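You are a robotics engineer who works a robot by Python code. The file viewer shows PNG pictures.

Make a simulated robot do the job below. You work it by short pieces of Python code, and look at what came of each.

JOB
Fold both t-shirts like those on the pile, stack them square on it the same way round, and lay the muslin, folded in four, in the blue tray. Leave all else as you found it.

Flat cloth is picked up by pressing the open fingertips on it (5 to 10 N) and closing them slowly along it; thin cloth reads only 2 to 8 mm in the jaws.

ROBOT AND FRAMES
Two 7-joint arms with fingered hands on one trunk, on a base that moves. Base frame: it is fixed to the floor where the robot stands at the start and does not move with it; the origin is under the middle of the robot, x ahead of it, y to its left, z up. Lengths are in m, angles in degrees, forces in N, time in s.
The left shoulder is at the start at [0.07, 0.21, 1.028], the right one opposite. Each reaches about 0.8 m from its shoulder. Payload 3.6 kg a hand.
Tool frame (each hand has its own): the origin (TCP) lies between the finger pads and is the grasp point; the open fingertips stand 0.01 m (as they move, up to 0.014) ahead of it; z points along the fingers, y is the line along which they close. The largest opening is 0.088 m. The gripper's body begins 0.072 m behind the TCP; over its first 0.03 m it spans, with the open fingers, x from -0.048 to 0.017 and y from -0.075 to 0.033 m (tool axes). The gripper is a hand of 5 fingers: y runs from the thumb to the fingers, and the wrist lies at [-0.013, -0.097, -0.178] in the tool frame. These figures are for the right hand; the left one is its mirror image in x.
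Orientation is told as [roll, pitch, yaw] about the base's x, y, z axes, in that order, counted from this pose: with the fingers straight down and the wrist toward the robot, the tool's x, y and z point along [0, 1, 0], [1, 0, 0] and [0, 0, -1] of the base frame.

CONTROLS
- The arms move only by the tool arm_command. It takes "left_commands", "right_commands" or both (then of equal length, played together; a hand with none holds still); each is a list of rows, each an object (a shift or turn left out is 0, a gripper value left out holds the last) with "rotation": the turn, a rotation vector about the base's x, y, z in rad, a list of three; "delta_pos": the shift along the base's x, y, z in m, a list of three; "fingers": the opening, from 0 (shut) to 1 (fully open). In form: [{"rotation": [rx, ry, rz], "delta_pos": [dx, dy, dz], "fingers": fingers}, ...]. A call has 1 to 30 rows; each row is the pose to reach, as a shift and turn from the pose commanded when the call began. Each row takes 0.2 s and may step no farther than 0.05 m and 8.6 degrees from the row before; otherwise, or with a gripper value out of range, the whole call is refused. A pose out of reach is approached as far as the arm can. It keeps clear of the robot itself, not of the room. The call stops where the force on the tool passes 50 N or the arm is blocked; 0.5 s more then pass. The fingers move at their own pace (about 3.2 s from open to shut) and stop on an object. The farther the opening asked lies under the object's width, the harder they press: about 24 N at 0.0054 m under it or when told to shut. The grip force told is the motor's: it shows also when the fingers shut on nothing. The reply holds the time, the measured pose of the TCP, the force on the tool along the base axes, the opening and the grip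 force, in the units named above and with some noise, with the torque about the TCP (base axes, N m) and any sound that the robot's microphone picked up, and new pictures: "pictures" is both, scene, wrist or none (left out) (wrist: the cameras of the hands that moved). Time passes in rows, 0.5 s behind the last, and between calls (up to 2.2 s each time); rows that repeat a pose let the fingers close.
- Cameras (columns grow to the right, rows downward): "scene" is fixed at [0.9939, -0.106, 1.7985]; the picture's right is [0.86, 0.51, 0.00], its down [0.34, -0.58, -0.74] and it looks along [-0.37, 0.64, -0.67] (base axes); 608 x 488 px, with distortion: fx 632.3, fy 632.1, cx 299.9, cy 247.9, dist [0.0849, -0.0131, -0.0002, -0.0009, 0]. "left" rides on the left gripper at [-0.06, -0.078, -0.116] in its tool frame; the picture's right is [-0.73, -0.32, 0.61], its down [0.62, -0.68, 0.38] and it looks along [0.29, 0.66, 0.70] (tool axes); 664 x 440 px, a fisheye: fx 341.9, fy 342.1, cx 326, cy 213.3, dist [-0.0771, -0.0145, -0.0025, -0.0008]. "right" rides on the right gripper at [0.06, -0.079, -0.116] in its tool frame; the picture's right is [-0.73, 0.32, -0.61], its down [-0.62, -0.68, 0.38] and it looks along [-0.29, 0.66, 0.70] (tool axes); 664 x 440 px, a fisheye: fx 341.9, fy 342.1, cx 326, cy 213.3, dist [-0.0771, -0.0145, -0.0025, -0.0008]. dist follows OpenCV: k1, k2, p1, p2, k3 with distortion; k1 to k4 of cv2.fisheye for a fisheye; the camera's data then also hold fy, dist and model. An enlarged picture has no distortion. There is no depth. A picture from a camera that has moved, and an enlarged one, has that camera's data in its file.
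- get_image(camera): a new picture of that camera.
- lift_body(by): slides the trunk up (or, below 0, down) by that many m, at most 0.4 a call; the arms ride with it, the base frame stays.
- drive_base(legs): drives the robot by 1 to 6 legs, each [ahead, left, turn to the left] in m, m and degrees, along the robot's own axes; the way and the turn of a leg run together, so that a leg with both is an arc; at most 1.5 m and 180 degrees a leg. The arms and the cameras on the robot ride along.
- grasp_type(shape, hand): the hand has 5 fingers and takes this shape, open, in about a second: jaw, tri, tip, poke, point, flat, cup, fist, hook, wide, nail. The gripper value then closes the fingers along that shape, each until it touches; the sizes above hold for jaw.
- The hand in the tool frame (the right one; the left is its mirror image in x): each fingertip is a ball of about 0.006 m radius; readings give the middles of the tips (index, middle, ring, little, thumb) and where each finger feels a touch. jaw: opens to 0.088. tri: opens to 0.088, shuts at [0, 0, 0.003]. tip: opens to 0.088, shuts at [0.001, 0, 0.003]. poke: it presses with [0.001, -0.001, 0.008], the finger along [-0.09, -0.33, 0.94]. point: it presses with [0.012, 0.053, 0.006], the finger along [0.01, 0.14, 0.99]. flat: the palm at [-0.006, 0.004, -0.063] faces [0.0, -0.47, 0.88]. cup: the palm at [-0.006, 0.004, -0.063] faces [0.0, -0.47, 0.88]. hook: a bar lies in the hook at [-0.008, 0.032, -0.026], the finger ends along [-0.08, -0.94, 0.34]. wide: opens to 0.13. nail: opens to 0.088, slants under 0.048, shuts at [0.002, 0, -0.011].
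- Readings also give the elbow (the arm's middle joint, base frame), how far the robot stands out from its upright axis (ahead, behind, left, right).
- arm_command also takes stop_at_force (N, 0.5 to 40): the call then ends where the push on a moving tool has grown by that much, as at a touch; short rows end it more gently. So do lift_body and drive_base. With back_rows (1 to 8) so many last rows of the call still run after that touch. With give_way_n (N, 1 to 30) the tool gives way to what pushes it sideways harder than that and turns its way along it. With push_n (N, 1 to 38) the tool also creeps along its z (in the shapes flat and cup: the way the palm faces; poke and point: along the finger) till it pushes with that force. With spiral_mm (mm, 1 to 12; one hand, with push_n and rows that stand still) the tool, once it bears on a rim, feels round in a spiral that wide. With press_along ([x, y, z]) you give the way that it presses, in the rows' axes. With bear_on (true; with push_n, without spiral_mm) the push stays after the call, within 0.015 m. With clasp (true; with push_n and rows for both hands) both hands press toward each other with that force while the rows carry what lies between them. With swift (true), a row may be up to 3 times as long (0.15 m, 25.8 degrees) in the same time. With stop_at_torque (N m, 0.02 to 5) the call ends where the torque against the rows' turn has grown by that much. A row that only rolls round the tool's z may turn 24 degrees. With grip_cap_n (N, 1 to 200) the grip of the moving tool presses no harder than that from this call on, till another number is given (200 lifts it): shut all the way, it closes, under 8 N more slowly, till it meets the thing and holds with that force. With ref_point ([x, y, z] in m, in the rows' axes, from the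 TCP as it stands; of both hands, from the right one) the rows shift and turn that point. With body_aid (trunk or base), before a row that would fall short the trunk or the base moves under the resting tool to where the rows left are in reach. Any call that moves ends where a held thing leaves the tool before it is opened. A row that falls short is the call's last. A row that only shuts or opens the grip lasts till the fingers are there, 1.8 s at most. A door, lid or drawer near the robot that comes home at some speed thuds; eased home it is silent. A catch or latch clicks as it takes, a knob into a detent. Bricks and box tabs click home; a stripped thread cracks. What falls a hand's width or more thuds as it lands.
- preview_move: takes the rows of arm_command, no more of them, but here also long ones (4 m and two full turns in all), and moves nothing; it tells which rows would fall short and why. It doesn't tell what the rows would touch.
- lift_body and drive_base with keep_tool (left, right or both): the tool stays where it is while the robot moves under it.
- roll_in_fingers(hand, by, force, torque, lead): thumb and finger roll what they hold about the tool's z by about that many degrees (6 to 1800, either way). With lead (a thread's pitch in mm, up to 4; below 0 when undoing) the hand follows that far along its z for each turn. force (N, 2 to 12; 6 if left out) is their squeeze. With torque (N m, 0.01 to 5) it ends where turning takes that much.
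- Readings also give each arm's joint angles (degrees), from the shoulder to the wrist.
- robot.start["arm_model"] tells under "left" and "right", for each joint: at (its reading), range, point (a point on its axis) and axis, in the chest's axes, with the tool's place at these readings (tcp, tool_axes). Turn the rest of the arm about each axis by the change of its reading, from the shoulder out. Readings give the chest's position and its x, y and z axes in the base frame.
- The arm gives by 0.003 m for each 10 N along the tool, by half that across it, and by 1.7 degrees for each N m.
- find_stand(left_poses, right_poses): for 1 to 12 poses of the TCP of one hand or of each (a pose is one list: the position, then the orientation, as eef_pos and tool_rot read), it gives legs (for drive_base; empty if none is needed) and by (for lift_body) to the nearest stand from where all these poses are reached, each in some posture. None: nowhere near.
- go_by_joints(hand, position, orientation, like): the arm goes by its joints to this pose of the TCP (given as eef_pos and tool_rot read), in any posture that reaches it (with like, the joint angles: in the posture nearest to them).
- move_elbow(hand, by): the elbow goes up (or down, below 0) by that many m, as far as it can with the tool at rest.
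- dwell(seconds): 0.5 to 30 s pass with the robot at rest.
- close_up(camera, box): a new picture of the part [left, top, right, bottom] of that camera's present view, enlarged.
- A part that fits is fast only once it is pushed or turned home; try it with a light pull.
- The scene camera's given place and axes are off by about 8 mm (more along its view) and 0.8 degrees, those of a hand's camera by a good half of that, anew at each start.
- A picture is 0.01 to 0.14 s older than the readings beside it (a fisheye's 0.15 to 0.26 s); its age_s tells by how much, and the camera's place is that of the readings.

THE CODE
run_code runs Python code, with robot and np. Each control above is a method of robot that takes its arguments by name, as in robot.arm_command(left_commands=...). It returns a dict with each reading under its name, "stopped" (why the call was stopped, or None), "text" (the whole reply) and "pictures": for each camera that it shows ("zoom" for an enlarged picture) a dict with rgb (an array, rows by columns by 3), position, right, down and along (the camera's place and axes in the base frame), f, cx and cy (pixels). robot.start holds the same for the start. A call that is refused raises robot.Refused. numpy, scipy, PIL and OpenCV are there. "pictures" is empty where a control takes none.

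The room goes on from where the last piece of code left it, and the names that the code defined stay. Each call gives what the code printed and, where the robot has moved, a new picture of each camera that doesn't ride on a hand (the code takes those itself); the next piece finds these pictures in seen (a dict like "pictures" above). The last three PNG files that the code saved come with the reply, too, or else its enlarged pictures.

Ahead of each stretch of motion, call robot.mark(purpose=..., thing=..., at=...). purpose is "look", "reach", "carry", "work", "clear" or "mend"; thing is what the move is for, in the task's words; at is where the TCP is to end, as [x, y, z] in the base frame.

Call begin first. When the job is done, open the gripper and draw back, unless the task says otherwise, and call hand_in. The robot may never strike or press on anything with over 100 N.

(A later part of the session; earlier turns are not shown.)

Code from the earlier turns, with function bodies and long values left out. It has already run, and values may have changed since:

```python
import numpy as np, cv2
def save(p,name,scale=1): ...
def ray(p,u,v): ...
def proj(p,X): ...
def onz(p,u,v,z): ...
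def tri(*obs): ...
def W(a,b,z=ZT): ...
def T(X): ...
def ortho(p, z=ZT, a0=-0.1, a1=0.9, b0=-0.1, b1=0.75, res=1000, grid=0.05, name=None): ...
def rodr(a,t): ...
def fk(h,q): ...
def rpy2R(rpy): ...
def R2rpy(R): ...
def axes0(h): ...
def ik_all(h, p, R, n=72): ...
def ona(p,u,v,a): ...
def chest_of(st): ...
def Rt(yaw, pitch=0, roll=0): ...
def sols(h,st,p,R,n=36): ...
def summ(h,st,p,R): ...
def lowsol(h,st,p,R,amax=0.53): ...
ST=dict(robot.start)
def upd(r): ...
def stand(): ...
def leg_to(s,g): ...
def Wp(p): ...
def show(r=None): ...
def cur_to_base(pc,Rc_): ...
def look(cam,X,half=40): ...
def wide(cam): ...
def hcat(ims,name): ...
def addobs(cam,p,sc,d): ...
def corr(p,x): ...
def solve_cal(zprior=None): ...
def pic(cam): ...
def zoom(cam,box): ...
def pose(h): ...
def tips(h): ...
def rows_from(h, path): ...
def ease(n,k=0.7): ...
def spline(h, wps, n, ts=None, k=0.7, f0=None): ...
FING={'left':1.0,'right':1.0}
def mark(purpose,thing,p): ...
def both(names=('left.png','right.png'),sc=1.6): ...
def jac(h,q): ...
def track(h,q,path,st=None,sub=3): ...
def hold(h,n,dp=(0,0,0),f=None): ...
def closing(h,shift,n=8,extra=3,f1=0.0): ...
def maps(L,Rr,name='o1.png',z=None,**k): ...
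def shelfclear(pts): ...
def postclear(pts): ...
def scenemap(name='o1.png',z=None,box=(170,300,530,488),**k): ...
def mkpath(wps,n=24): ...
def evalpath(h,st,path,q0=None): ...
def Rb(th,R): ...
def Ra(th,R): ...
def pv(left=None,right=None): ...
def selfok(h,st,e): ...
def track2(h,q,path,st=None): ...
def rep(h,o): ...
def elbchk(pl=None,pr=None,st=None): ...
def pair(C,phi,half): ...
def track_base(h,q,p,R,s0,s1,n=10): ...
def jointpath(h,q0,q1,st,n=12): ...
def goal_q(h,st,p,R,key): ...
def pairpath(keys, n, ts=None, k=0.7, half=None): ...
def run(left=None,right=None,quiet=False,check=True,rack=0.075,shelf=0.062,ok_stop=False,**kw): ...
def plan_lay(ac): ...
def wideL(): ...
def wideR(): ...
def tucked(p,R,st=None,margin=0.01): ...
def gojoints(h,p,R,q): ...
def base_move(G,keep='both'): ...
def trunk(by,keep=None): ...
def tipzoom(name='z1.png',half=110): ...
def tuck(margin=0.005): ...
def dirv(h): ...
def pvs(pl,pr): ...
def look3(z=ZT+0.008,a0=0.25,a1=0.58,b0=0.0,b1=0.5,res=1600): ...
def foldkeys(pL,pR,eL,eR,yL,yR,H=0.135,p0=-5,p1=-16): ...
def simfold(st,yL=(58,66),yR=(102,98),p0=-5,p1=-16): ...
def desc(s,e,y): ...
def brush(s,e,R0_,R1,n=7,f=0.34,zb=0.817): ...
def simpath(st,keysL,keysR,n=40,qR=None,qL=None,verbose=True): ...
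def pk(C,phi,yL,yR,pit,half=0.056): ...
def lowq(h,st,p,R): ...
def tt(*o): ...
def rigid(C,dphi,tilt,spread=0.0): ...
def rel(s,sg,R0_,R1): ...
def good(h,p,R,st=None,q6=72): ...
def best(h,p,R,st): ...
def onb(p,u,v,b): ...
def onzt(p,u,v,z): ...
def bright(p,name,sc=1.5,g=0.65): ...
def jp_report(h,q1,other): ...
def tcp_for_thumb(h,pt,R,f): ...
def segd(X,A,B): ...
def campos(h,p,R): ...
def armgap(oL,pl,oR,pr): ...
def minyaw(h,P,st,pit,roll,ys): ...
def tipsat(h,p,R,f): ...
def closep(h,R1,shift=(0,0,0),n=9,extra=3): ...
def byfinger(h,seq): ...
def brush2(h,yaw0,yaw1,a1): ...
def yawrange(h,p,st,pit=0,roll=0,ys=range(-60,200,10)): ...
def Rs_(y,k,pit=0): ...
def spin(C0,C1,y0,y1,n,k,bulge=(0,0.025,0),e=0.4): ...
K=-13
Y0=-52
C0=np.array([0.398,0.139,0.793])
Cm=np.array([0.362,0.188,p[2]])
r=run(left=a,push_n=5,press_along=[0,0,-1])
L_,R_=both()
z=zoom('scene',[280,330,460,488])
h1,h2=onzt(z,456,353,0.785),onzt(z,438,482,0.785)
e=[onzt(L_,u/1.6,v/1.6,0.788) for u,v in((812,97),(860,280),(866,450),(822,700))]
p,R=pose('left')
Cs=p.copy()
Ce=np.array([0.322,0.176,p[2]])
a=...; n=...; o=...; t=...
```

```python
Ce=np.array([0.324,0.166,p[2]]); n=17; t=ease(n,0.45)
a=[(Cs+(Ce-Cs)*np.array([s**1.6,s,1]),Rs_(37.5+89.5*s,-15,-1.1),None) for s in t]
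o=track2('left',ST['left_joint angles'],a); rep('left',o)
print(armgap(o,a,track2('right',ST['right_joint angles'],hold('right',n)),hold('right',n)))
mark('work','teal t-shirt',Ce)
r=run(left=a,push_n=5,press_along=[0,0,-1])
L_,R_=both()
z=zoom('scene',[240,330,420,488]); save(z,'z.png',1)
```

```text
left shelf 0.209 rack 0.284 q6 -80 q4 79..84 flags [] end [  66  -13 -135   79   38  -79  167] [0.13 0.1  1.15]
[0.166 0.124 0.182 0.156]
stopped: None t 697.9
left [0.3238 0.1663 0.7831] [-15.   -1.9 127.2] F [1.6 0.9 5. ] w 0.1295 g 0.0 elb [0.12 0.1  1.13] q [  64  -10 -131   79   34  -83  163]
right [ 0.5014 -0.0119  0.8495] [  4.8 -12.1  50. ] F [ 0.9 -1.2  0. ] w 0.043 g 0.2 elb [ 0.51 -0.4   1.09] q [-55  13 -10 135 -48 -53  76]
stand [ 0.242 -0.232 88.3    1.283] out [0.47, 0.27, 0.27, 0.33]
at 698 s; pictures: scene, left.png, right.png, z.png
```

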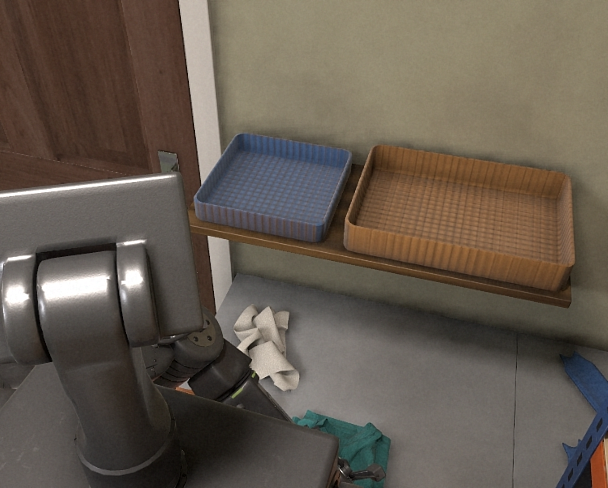

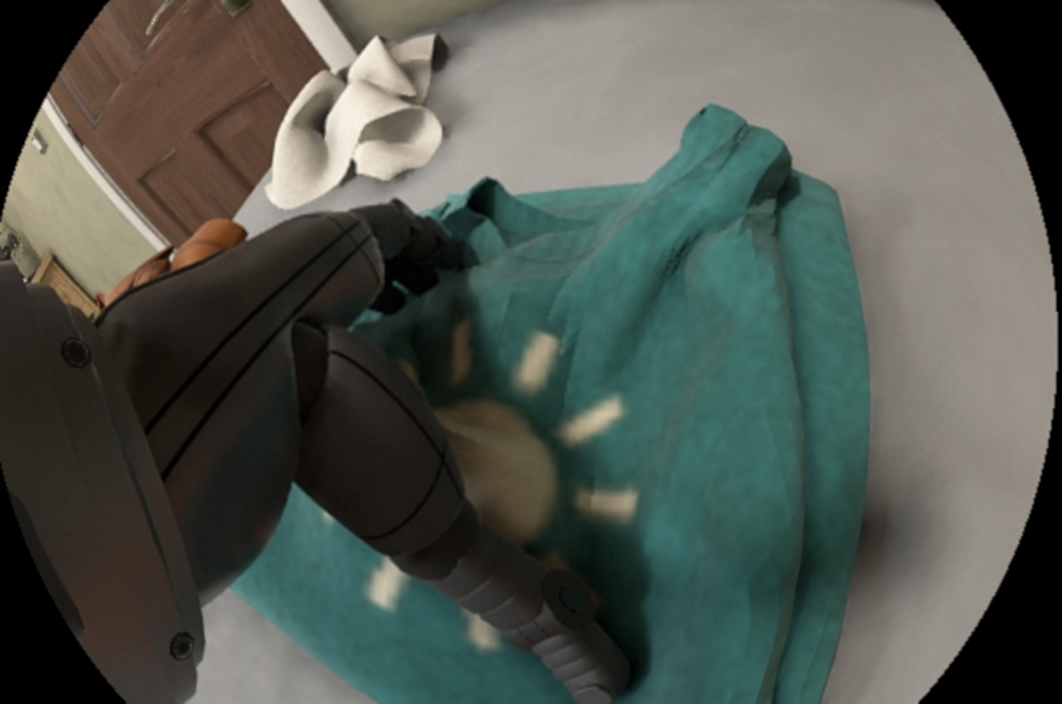

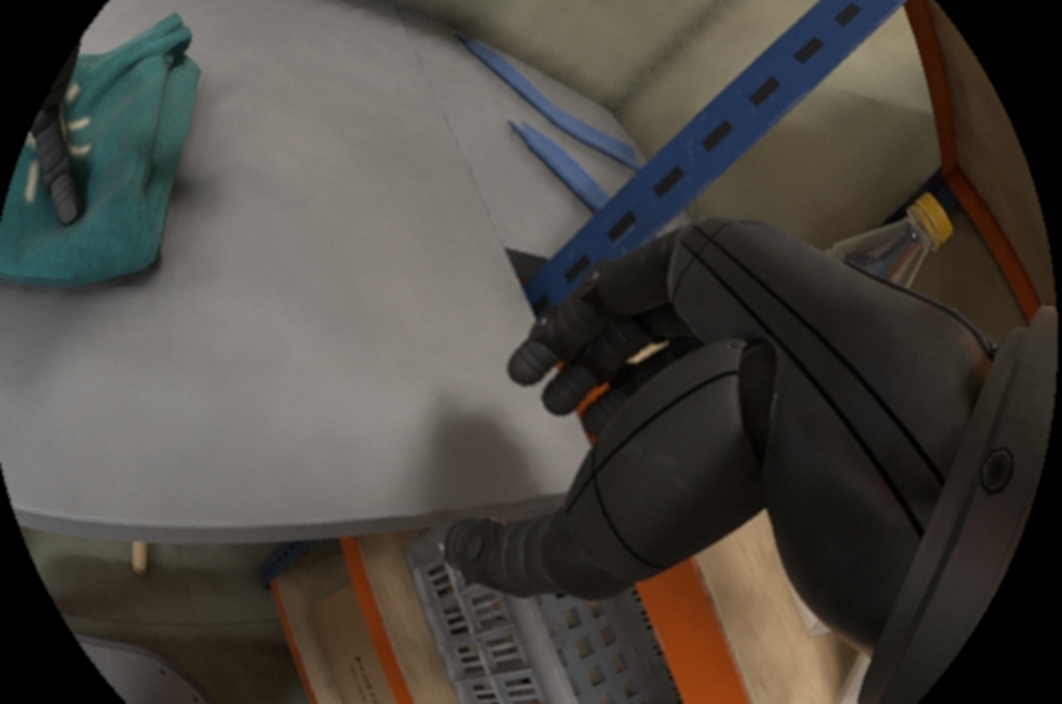

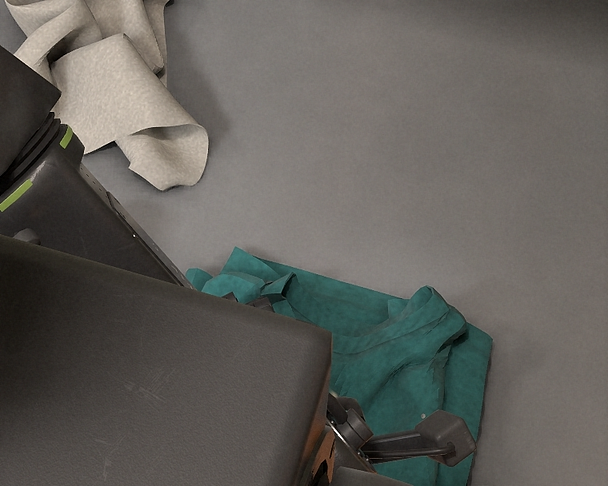

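```python
mark('clear','teal t-shirt',np.array([0.335,0.245,0.895]))
r=upd(robot.lift_body(by=0.034)); show(r)
p,R=pose('left')
a=spline('left',[(p+np.array([0,0.002,0.022]),Rt(120,-6,-17),None),(np.array([0.328,0.20,0.878]),Rt(80,-10,-10),None),(np.array([0.335,0.245,0.895]),Rt(22,-11,0),None)],17)
o=track2('left',ST['left_joint angles'],a); rep('left',o); print(pvs(a,None))
```

```text
stopped: None t 698.9
left [0.3238 0.1657 0.8146] [-15.   -1.2 127.5] F [-0.   1.  -1.7] w 0.1295 g 0.1 elb [0.12 0.1  1.17] q [  65  -12 -133   78   36  -81  165]
right [ 0.5013 -0.0117  0.8835] [  4.7 -12.1  50. ] F [ 0.7 -0.8  0.1] w 0.043 g 0.1 elb [ 0.51 -0.4   1.12] q [-55  13 -10 135 -48 -53  77]
stand [ 0.242 -0.232 88.3    1.317] out [0.47, 0.27, 0.27, 0.34]
  left shelf 0.133 rack 0.289 q6 -80 q4 81..98 flags [(2, 'J174'), (8, 'J148')] end [ 43  19 -73  83  54 -36 -10] [-0.03  0.05  1.1 ]
every row is in reach
at 699 s; pictures: scene
```

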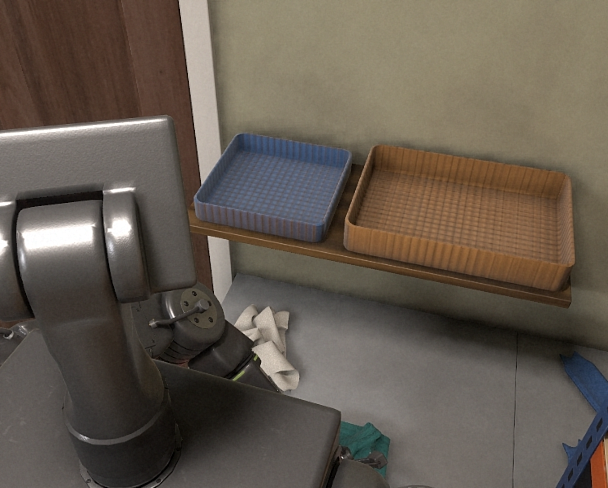

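```python
a=spline('left',[(p+np.array([0,0.002,0.018]),Rt(116,-1,-14),None),(np.array([0.328,0.195,0.868]),Rt(78,-6,-9),None),(np.array([0.335,0.245,0.895]),Rt(22,-11,0),None)],17)
o=track2('left',ST['left_joint angles'],a); rep('left',o)
assert not any(x[3] for x in o)
r=run(left=a,quiet=True)
r=upd(robot.grasp_type(shape='jaw',hand='left')); FING['left']=1.0; show(r)
L_,R_=both()
```

```text
left shelf 0.133 rack 0.289 q6 -79 q4 81..96 flags [] end [  85    7 -138   83  -35  -11  134] [0.03 0.15 1.27]
stopped: None t 703.8
left [0.3341 0.2451 0.8949] [ -0.  -10.7  22. ] F [ 0.1  0.2 -1.2] w 0.0857 g 0.0 elb [0.   0.14 1.25] q [  80   11 -129   83    3   -9   88]
right [ 0.5008 -0.0117  0.8831] [  4.7 -12.1  50. ] F [ 0.8 -0.4 -0.5] w 0.043 g 0.0 elb [ 0.51 -0.4   1.12] q [-55  13 -10 134 -48 -53  77]
stand [ 0.242 -0.232 88.3    1.318] out [0.54, 0.27, 0.32, 0.33]
at 704 s; pictures: scene, left.png, right.png
```

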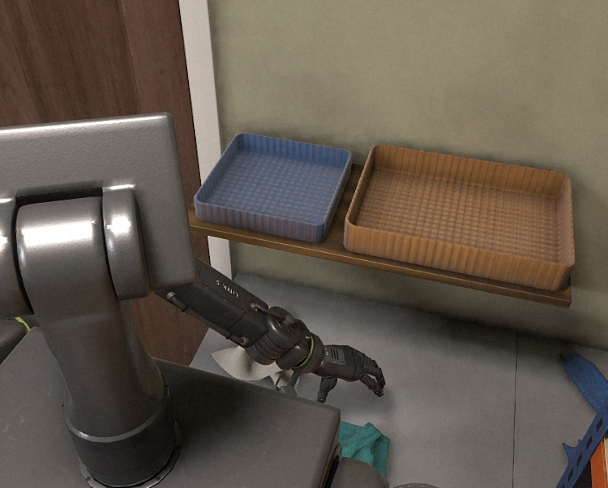

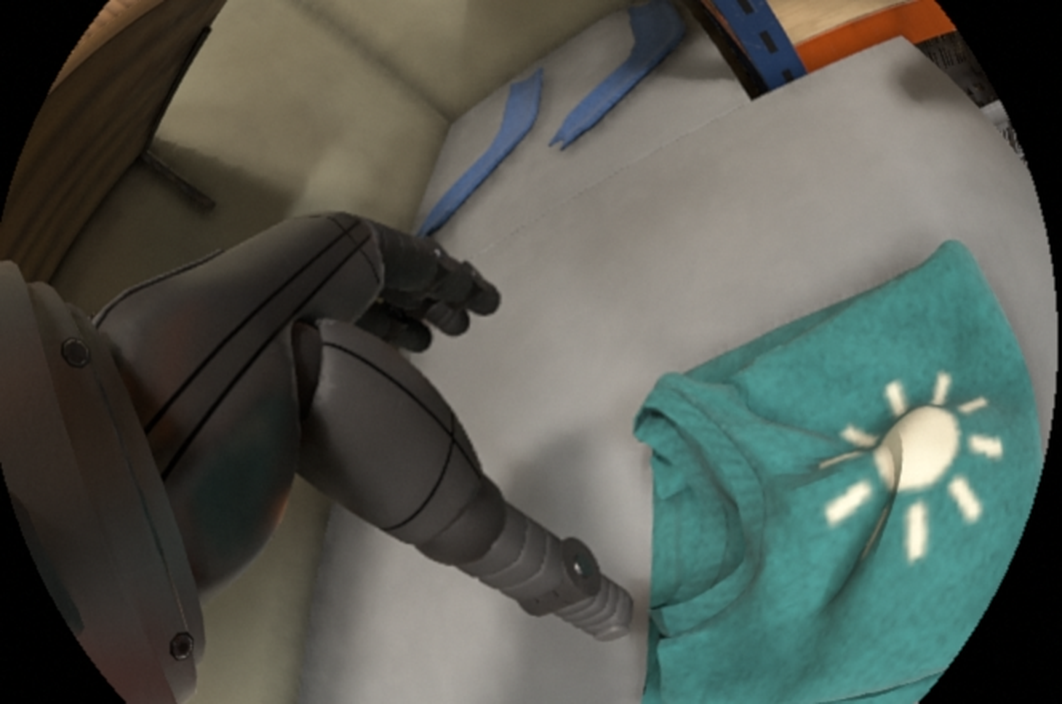

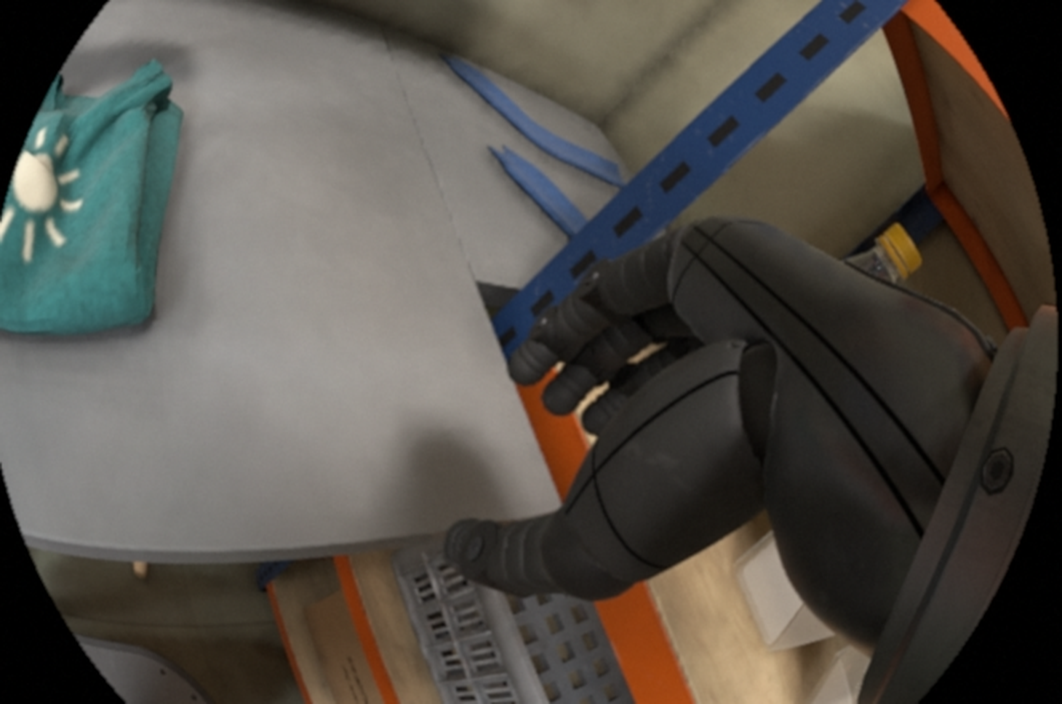

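```python
mark('reach','teal t-shirt',np.array([0.237,0.183,0.895]))
r=base_move((0.126,-0.29,86),keep=None); show(r)
L_,R_=both()
z=zoom('scene',[200,330,420,488]); save(z,'z.png',1)
```

```text
stopped: None t 705.5
left [0.2375 0.1827 0.8955] [  0.  -10.8  19.7] F [-0.1  0.3 -1.4] w 0.0814 g 0.0 elb [-0.1   0.09  1.25] q [  80   11 -129   83    3   -9   88]
right [ 0.3937 -0.0808  0.8837] [  4.7 -12.1  47.7] F [ 0.3 -0.6 -0.3] w 0.043 g 0.0 elb [ 0.39 -0.47  1.12] q [-55  13 -10 134 -48 -53  77]
stand [ 0.127 -0.293 85.8    1.318] out [0.54, 0.27, 0.32, 0.33]
at 707 s; pictures: scene, left.png, right.png, z.png
```

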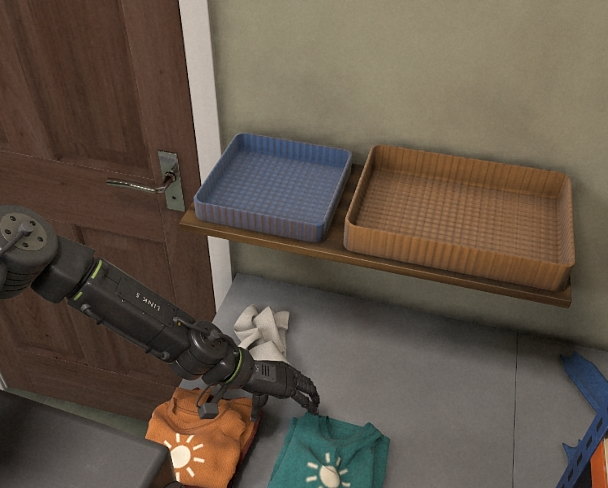

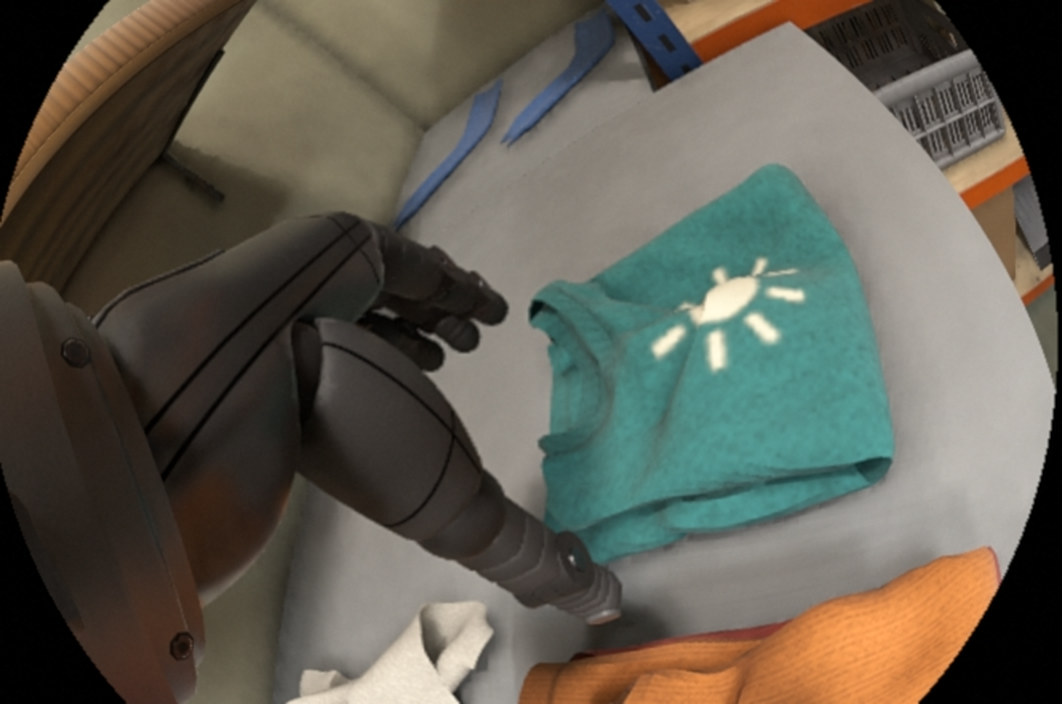

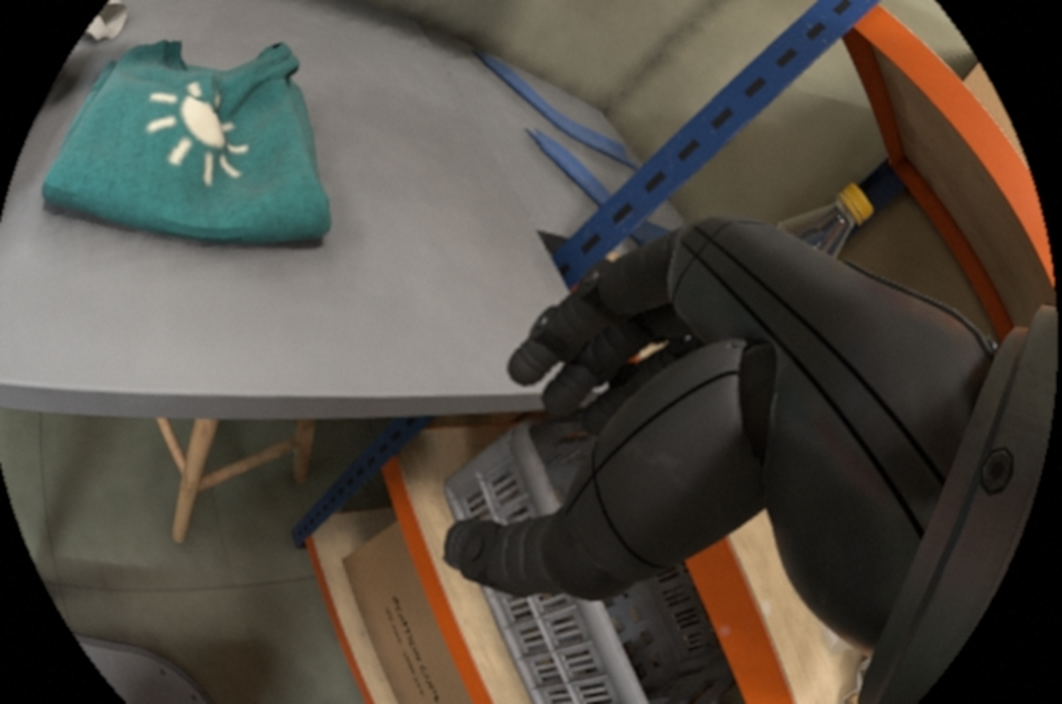

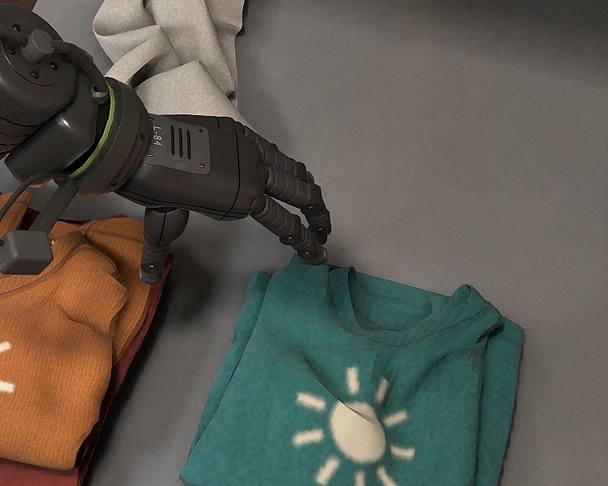

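```python
ortho(z,0.79,0.14,0.46,0.10,0.33,2800,0.02,name='o1.png')
ortho(L_,0.79,0.14,0.46,0.03,0.33,2800,0.02,name='o2.png')
ortho(R_,0.79,0.14,0.46,0.03,0.33,2800,0.02,name='o3.png')
print('sun',tt((z,357,428),(L_,731/1.6,298/1.6)),tt((z,357,428),(R_,203/1.6,122/1.6)))
print('fold L',tt((L_,892/1.6,462/1.6),(R_,45/1.6,190/1.6)),'fold R',tt((L_,775/1.6,165/1.6),(R_,330/1.6,220/1.6)))
print('knot',tt((z,468,284),(R_,280/1.6,43/1.6)))
```

```text
sun (array([0.327, 0.142, 0.814]), [0.0022, 0.0022]) (array([0.328, 0.144, 0.813]), [0.0004, 0.0004])
fold L (array([0.233, 0.093, 0.797]), [0.0017, 0.0017]) fold R (array([0.412, 0.091, 0.802]), [0.0009, 0.0009])
knot (array([0.375, 0.252, 0.826]), [0.0014, 0.0014])
at 707 s; pictures: o1.png, o2.png, o3.png
```

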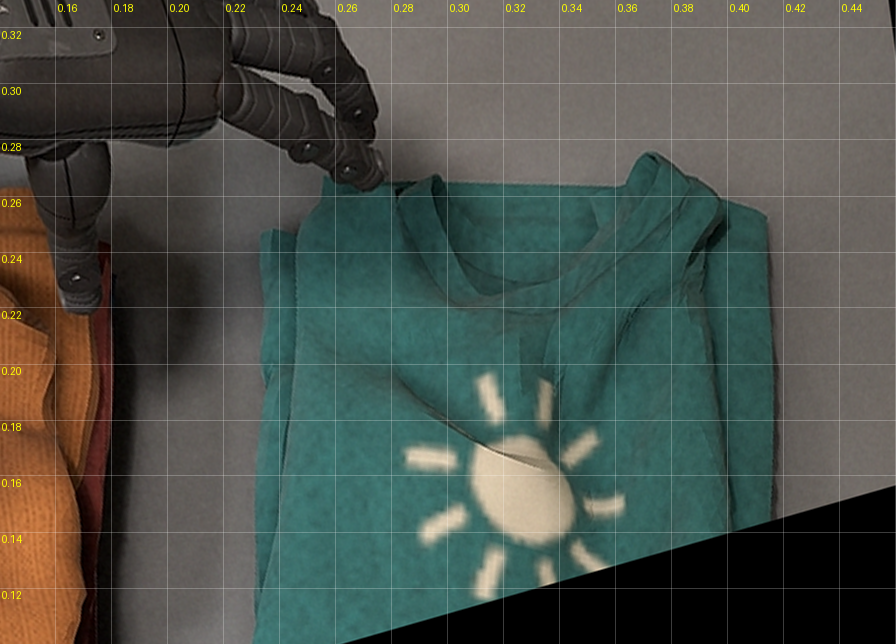

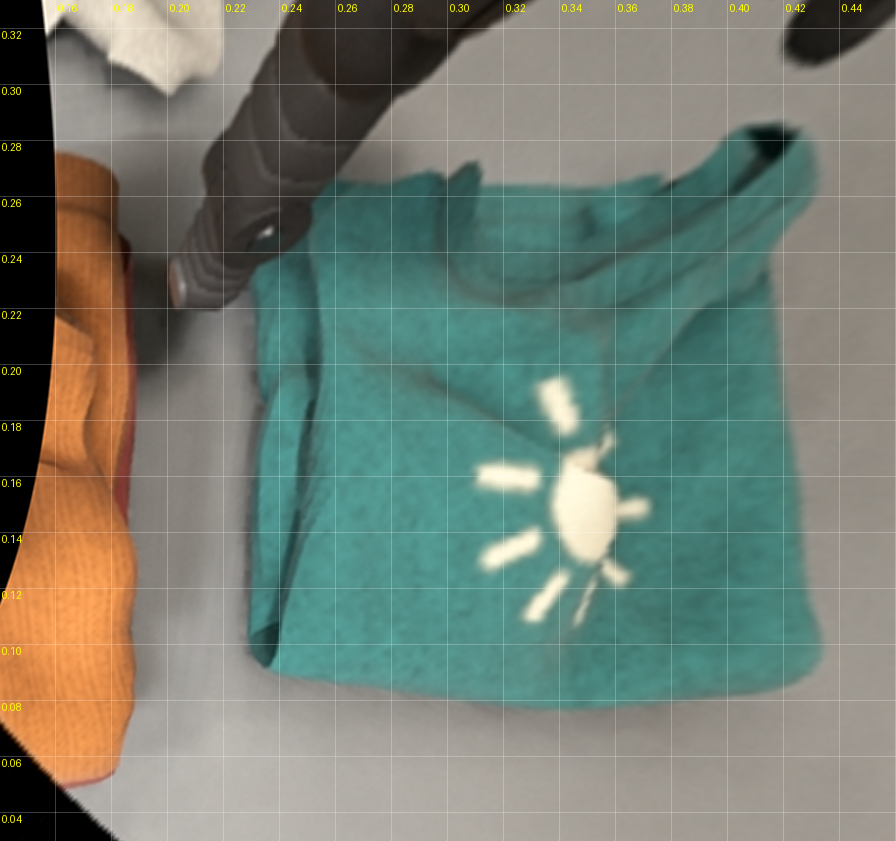

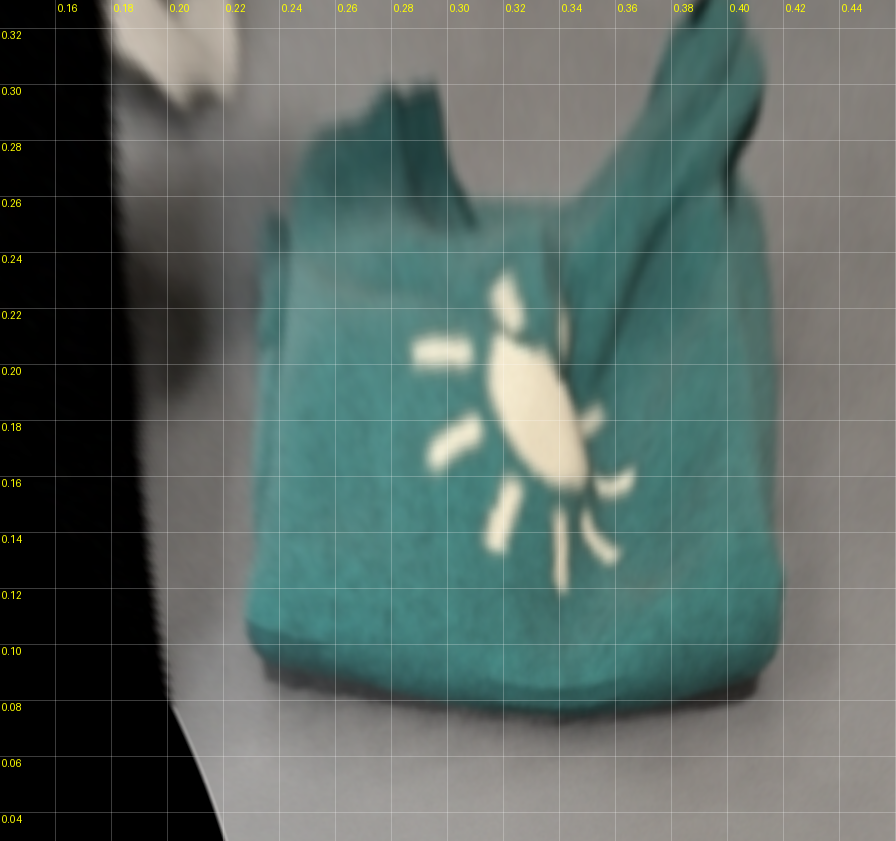

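```python
st=stand()
RLp=Rt(12,-11); RRp=Rt(160,-11); fL=0.62; fR=0.70
PLp=tcp_for_thumb('left',(0.218,0.180,0.788),RLp,fL); PRp=tcp_for_thumb('right',(0.428,0.176,0.788),RRp,fR)
print(PLp,PRp); print(np.round(tipsat('left',PLp,RLp,fL),3)); print(np.round(tipsat('right',PRp,RRp,fR),3))
up=np.array([0,0,0.05])
a=spline('left',[(PLp+up,RLp,fL)],22)
b=spline('right',[(np.array([0.42,0.06,0.885]),Rt(100,-14),0.6),(PRp+np.array([0.004,-0.02,0.07]),Rt(150,-12),fR),(PRp+up,RRp,fR)],22)
oL=track2('left',ST['left_joint angles'],a); oR=track2('right',ST['right_joint angles'],b); rep('left',oL); rep('right',oR); print(armgap(oL,a,oR,b)); print([np.round(x[1][3],2).tolist() for x in oR[::3]])
print(pvs(a,b)); x=tucked(PRp+up,RRp); print(np.round(x[1]),np.round(x[2],3))
```

```text
[0.24976382 0.18675161 0.79634963] [0.3942749  0.18827493 0.79701365]
[[0.283 0.189 0.801]
 [0.281 0.203 0.8  ]
 [0.277 0.216 0.803]
 [0.218 0.18  0.789]]
[[0.358 0.196 0.802]
 [0.363 0.209 0.801]
 [0.368 0.222 0.804]
 [0.428 0.176 0.789]]
  left shelf 0.185 rack 0.458 q6 -8 q4 66..83 flags [] end [  71    7 -126   66   -2    5   83] [-0.07  0.08  1.2 ]
  right shelf 0.201 rack 0.015 q6 -53 q4 65..134 flags [] end [  79   36 -147   65   29   39   43] [ 0.53 -0.01  1.25]
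[0.255 0.255 0.145 0.248]
[[0.4, -0.47, 1.12], [0.45, -0.44, 1.11], [0.52, -0.39, 1.12], [0.58, -0.32, 1.14], [0.62, -0.23, 1.18], [0.61, -0.1, 1.25], [0.56, -0.03, 1.27], [0.53, -0.01, 1.25]]
every row is in reach
[ 20.  23.  -8.  65.  73. -77. -86.] [ 0.47  -0.126  1.061]
at 709 s; pictures: scene
```

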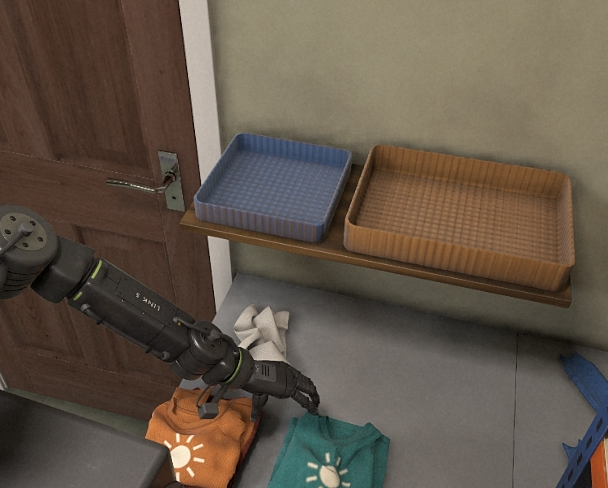

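```python
tgt=PRp+np.array([0.004,0,0.048])
x=tucked(tgt,RRp); print(np.round(x[1]),np.round(x[2],3))
jp=jointpath('right',ST['right_joint angles'],x[1],st); print(np.round([j[4] for j in jp],3).tolist())
d=mkpath([(tgt,RRp),(PRp,RRp),(PRp+np.array([-0.004,0,-0.003]),Rt(160,-21))],10); o=track2('right',x[1],d); rep('right',o)
```

```text
[ 20.  24.  -8.  64.  73. -76. -87.] [ 0.472 -0.125  1.063]
right joint path tcp [[0.4, -0.08, 0.88], [0.4, -0.07, 0.81], [0.4, -0.04, 0.76], [0.4, 0.01, 0.74], [0.4, 0.07, 0.76], [0.4, 0.15, 0.81]]
  right shelf 0.202 rack 0.094 q6 -76 q4 64..134 flags [] end [ 20  24  -8  64  73 -76 -87] [ 0.47 -0.13  1.06]
[[0.398, -0.083, 0.884], [0.396, -0.077, 0.842], [0.396, -0.068, 0.807], [0.395, -0.056, 0.779], [0.396, -0.04, 0.759], [0.397, -0.02, 0.748], [0.397, 0.005, 0.743], [0.398, 0.034, 0.747], [0.398, 0.068, 0.759], [0.398, 0.105, 0.778], [0.398, 0.146, 0.807], [0.399, 0.189, 0.845]]
  right shelf 0.202 rack 0.078 q6 -76 q4 37..64 flags [] end [  27   19   -4   37   82  -76 -110] [ 0.45 -0.09  1.07]
at 709 s; pictures: none, as the robot has not moved
```

```python
RLp=Rt(14,-11); RRp=Rt(153,-11)
PLp=tcp_for_thumb('left',(0.218,0.178,0.788),RLp,fL); PRp=tcp_for_thumb('right',(0.428,0.170,0.788),RRp,fR); print(PLp,PRp)
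tgt=PRp+np.array([0.004,0,0.055]); x=tucked(tgt,RRp); print(np.round(x[1]),np.round(x[2],3))
a=spline('left',[(PLp+np.array([0,0,0.055]),RLp,fL)],12)
for mid,y in (((0.40,0.15,0.885),85),((0.41,0.17,0.88),95)):
    b=spline('right',[(np.array(mid),Rt(y,-14),fR)],12)
    oR=track2('right',ST['right_joint angles'],b); rep('right',oR); print([np.round(x_[1][3],2).tolist() for x_ in oR[::2]])
    jp=jointpath('right',oR[-1][0],x[1],st)
d=mkpath([(tgt,RRp),(PRp,RRp),(PRp+np.array([-0.004,0,-0.003]),Rt(153,-21))],10); o=track2('right',x[1],d); rep('right',o)
```

```text
[0.24950884 0.18585604 0.79634963] [0.39602222 0.18629349 0.79701365]
[ 15.  20.   1.  71.  66. -77. -81.] [ 0.454 -0.143  1.047]
  right shelf 0.295 rack 0.113 q6 -55 q4 112..134 flags [] end [ -7  36 -22 112  -3 -48  44] [ 0.52 -0.26  1.06]
[[0.39, -0.46, 1.11], [0.42, -0.44, 1.09], [0.45, -0.4, 1.07], [0.48, -0.35, 1.06], [0.5, -0.3, 1.06], [0.51, -0.26, 1.06]]
right joint path tcp [[0.4, 0.15, 0.89], [0.43, 0.15, 0.86], [0.45, 0.15, 0.84], [0.45, 0.16, 0.83], [0.44, 0.16, 0.83], [0.41, 0.18, 0.84]]
  right shelf 0.214 rack 0.097 q6 -77 q4 71..112 flags [] end [ 15  20   1  71  66 -77 -81] [ 0.45 -0.14  1.05]
  right shelf 0.276 rack 0.070 q6 -54 q4 105..134 flags [] end [  1  45 -29 105   9 -37  39] [ 0.55 -0.23  1.09]
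[[0.4, -0.46, 1.11], [0.42, -0.43, 1.09], [0.47, -0.39, 1.08], [0.5, -0.33, 1.07], [0.53, -0.28, 1.08], [0.55, -0.24, 1.09]]
right joint path tcp [[0.41, 0.17, 0.88], [0.44, 0.18, 0.87], [0.46, 0.18, 0.85], [0.46, 0.18, 0.84], [0.45, 0.18, 0.84], [0.42, 0.18, 0.85]]
  right shelf 0.214 rack 0.070 q6 -77 q4 71..105 flags [] end [ 15  20   1  71  66 -77 -81] [ 0.45 -0.14  1.05]
  right shelf 0.214 rack 0.083 q6 -77 q4 47..71 flags [] end [  20   16    5   47   75  -74 -104] [ 0.44 -0.12  1.05]
at 709 s; pictures: none, as the robot has not moved
```

```python
b=spline('right',[(np.array([0.39,0.17,0.90]),Rt(78,-15),fR)],13)
a=spline('left',[(PLp+np.array([0,0,0.055]),RLp,fL)],13)
oL=track2('left',ST['left_joint angles'],a); oR=track2('right',ST['right_joint angles'],b); rep('right',oR); g=armgap(oL,a,oR,b); print(g); assert g.min()>0.075
mark('reach','teal t-shirt',PRp)
r=run(left=a,right=b)
jp=jointpath('right',ST['right_joint angles'],x[1],stand()); assert min(j[4][2] for j in jp)>0.828
gojoints('right',tgt,RRp,x[1])
L_,R_=both()
```

```text
right shelf 0.273 rack 0.157 q6 -59 q4 112..134 flags [] end [ -4  28 -20 112  -9 -55  44] [ 0.48 -0.24  1.04]
[0.217 0.167 0.15  0.15 ]
stopped: None t 712.8
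left [0.2508 0.1864 0.8508] [ -0.1 -11.1  14.1] F [ 0.3  0.1 -1.1] w 0.0563 g 0.0 elb [-0.08  0.08  1.2 ] q [  72    8 -126   69   -1    1   84]
right [0.3916 0.1704 0.8996] [  0.1 -14.7  78. ] F [ 0.8 -0.9 -0.6] w 0.0615 g 0.0 elb [ 0.48 -0.24  1.04] q [ -5  29 -20 112  -8 -55  45]
stand [ 0.127 -0.293 85.8    1.319] out [0.54, 0.27, 0.3, 0.42]
right joint path tcp [[0.4, 0.17, 0.9], [0.42, 0.16, 0.87], [0.43, 0.16, 0.85], [0.43, 0.16, 0.83], [0.42, 0.16, 0.83], [0.41, 0.18, 0.84]]
  right shelf 0.214 rack 0.097 q6 -77 q4 71..112 flags [] end [ 15  20   1  71  66 -77 -81] [ 0.45 -0.14  1.05]
right joint path tcp [[0.4, 0.17, 0.9], [0.42, 0.16, 0.87], [0.43, 0.16, 0.85], [0.43, 0.16, 0.83], [0.42, 0.16, 0.83], [0.41, 0.18, 0.84]]
  right shelf 0.214 rack 0.097 q6 -77 q4 71..112 flags [] end [ 15  20   1  71  66 -77 -81] [ 0.45 -0.14  1.05]
stopped: None t 715.1
left [0.2509 0.1864 0.8508] [ -0.1 -11.1  14.1] F [ 0.2  0.1 -1.2] w 0.0563 g 0.0 elb [-0.08  0.08  1.2 ] q [  72    8 -126   69   -1    1   84]
right [0.4    0.1864 0.8518] [  0.  -11.  153.1] F [ 1.5 -1.   0.3] w 0.0615 g 0.0 elb [ 0.48 -0.15  1.06] q [ 15  26  -7  72  74 -71 -79]
stand [ 0.127 -0.293 85.8    1.318] out [0.55, 0.27, 0.3, 0.42]
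at 715 s; pictures: scene, left.png, right.png
```

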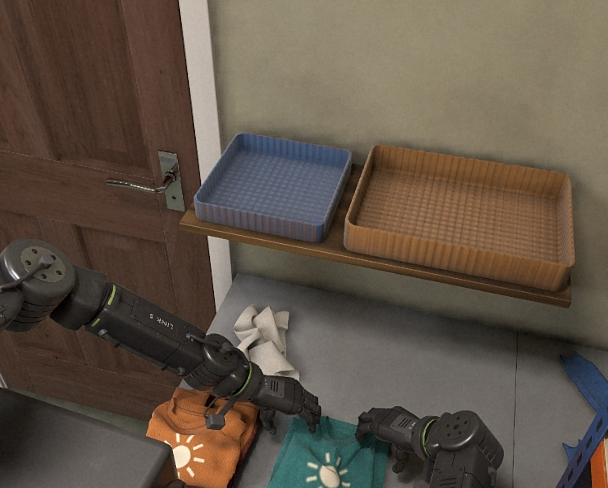

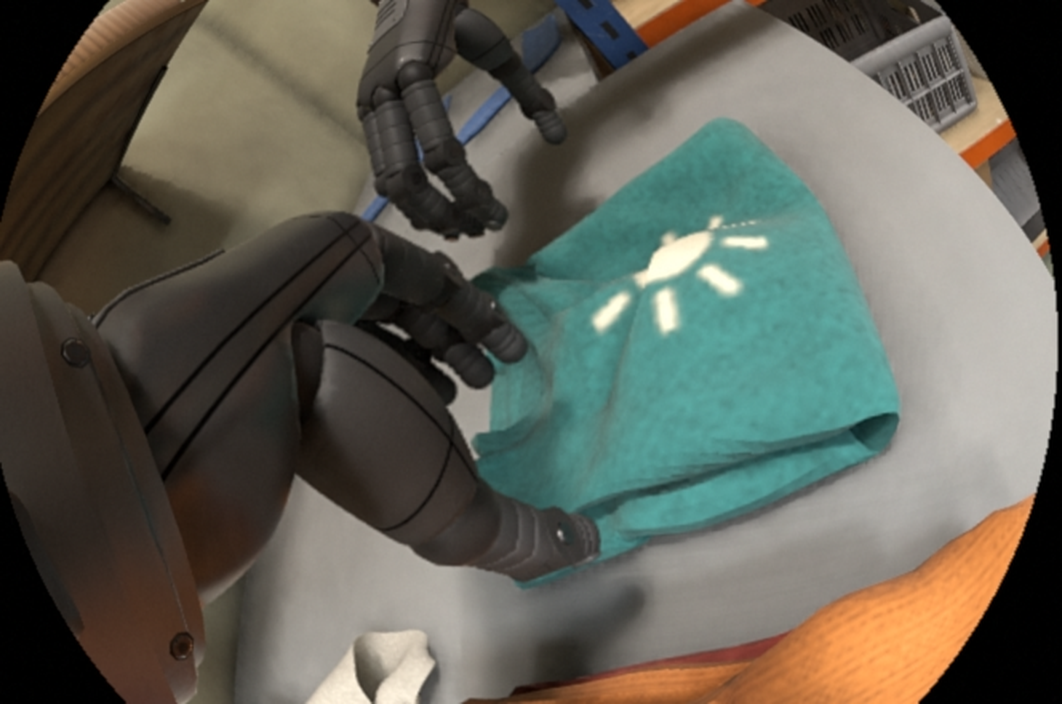

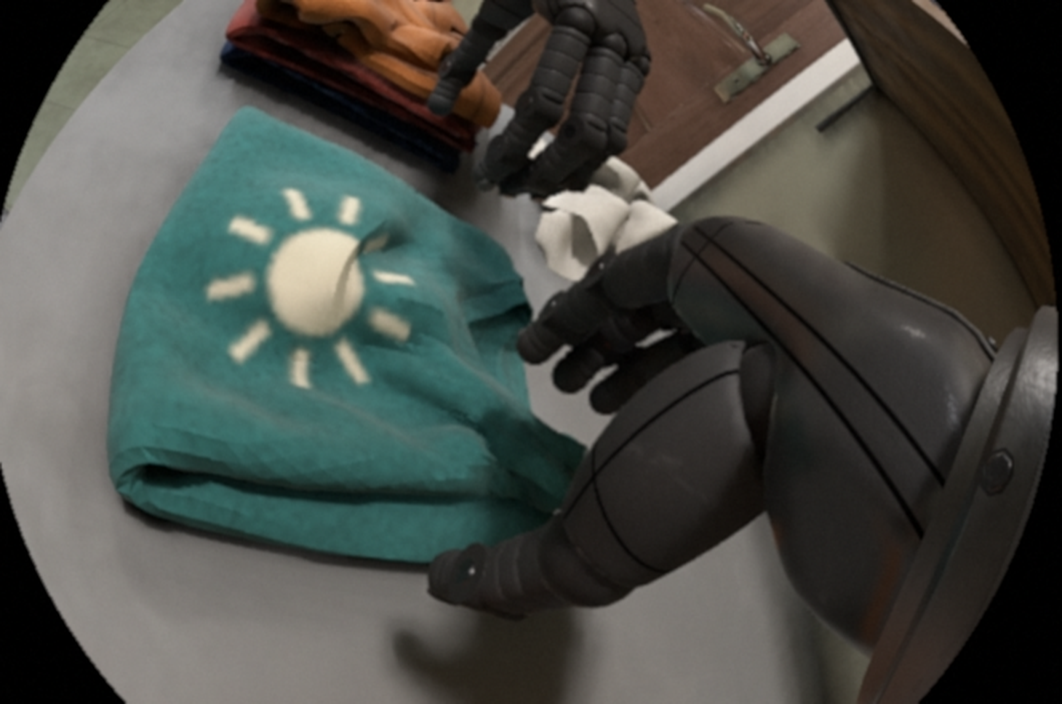

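```python
print('L edge',[onzt(L_,u/1.6,v/1.6,0.787) for u,v in((650,538),(750,508),(880,455))])
print('R edge',[onzt(R_,u/1.6,v/1.6,0.787) for u,v in((420,562),(300,555),(160,518))])
a=spline('left',[(PLp+np.array([0,0,0.004]),RLp,None)],7); b=spline('right',[(PRp+np.array([0,0,0.004]),RRp,None)],7)
mark('reach','teal t-shirt',PRp)
r=run(left=a,right=b,quiet=True)
r=run(left=hold('left',5,(0,0,-0.004)),right=hold('right',5,(0,0,-0.004)),push_n=5,press_along=[0,0,-1],check=False)
print(np.round(tips('left'),3),np.round(tips('right'),3))
L_,R_=both()
```

```text
L edge [array([0.234, 0.187, 0.787]), array([0.231, 0.148, 0.787]), array([0.227, 0.101, 0.787])]
R edge [array([0.416, 0.194, 0.787]), array([0.418, 0.149, 0.787]), array([0.416, 0.101, 0.787])]
stopped: None t 718.8
left [0.249  0.1858 0.796 ] [  0.3 -10.6  14.1] F [0.3 0.1 2.7] w 0.0524 g 0.0 elb [-0.06  0.05  1.16] q [  61    4 -122   54   -4    7   79]
right [0.3959 0.186  0.7977] [-1.00e-01 -1.08e+01  1.53e+02] F [ 1.6 -1.   5.4] w 0.0615 g 0.1 elb [ 0.47 -0.13  1.06] q [ 18  24 -12  58  78 -65 -89]
stand [ 0.127 -0.293 85.8    1.319] out [0.55, 0.27, 0.28, 0.42]
[[0.282 0.189 0.799]
 [0.278 0.203 0.799]
 [0.276 0.217 0.802]
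 [0.273 0.228 0.813]
 [0.217 0.177 0.788]] [[0.361 0.198 0.802]
 [0.368 0.211 0.801]
 [0.373 0.223 0.805]
 [0.382 0.234 0.815]
 [0.428 0.168 0.788]]
at 720 s; pictures: scene, left.png, right.png
```

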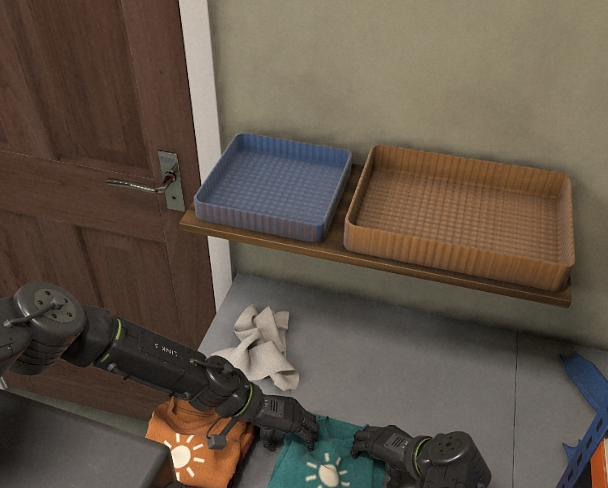

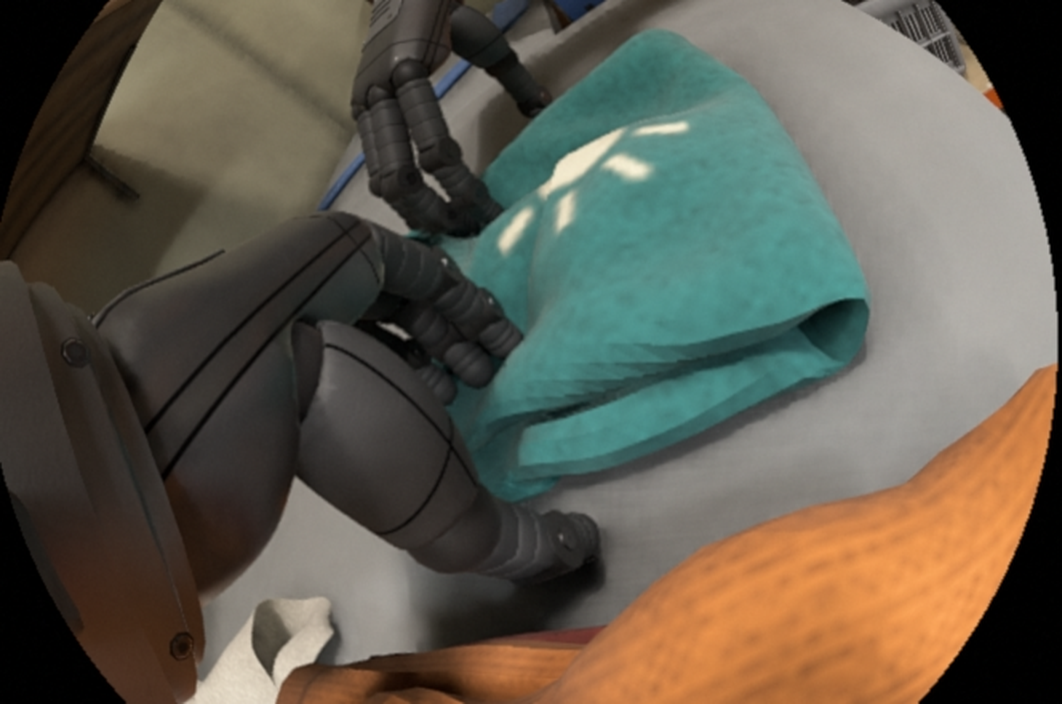

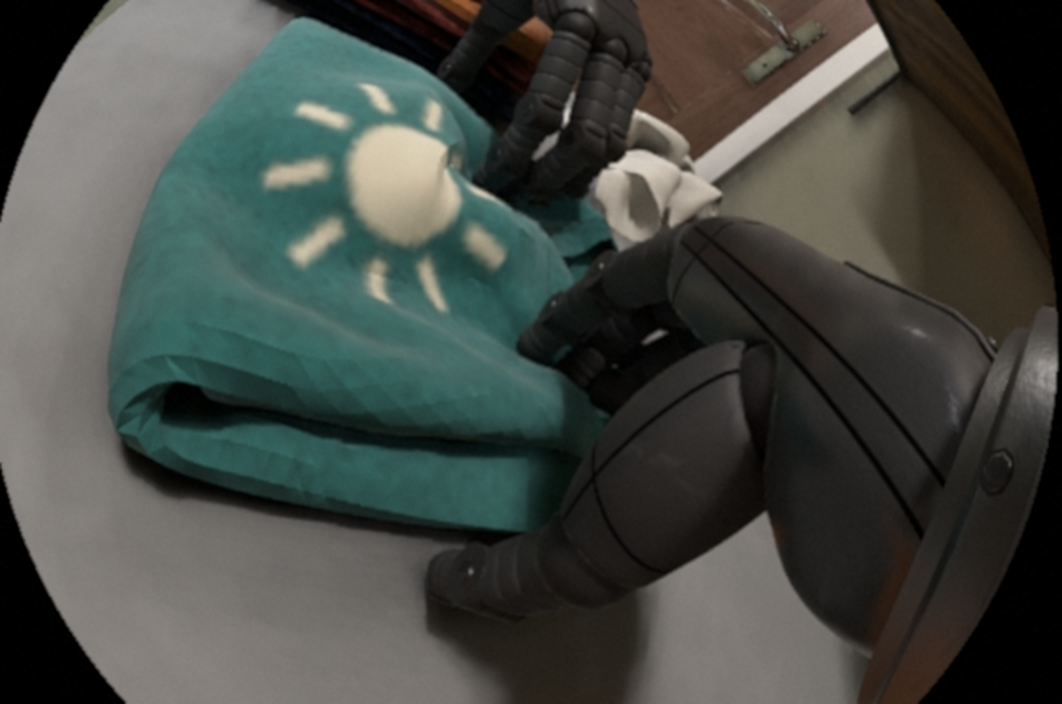

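```python
mark('work','teal t-shirt',pose('right')[0]+0.014*dirv('right'))
dz=np.array([0,0,-0.003])
a=closep('left',Rt(14,-19),0.014*dirv('left')+dz,n=11); b=closep('right',Rt(153,-20),0.015*dirv('right')+dz,n=11)
r=run(left=a,right=b,push_n=6,press_along=[0,0,-1],check=False)
print(np.round(tips('left'),3),np.round(tips('right'),3))
L_,R_=both()
```

```text
stopped: None t 723.1
left [0.2632 0.189  0.7944] [  0.1 -19.6  13.4] F [1.1 0.1 7.1] w 0.0041 g 23.7 elb [-0.06  0.03  1.12] q [  51    5 -106   46   -7   16   66]
right [0.3821 0.1923 0.7925] [  0.  -20.5 153.2] F [ 0.8 -1.3  6.4] w 0.0107 g 24.0 elb [ 0.45 -0.12  1.06] q [  21   20   -7   47   86  -68 -102]
stand [ 0.127 -0.293 85.8    1.319] out [0.55, 0.27, 0.28, 0.43]
[[0.273 0.188 0.793]
 [0.271 0.2   0.794]
 [0.263 0.213 0.795]
 [0.256 0.224 0.806]
 [0.257 0.189 0.79 ]] [[0.369 0.197 0.794]
 [0.375 0.208 0.794]
 [0.384 0.218 0.797]
 [0.395 0.227 0.805]
 [0.386 0.191 0.791]]
at 724 s; pictures: scene, left.png, right.png
```

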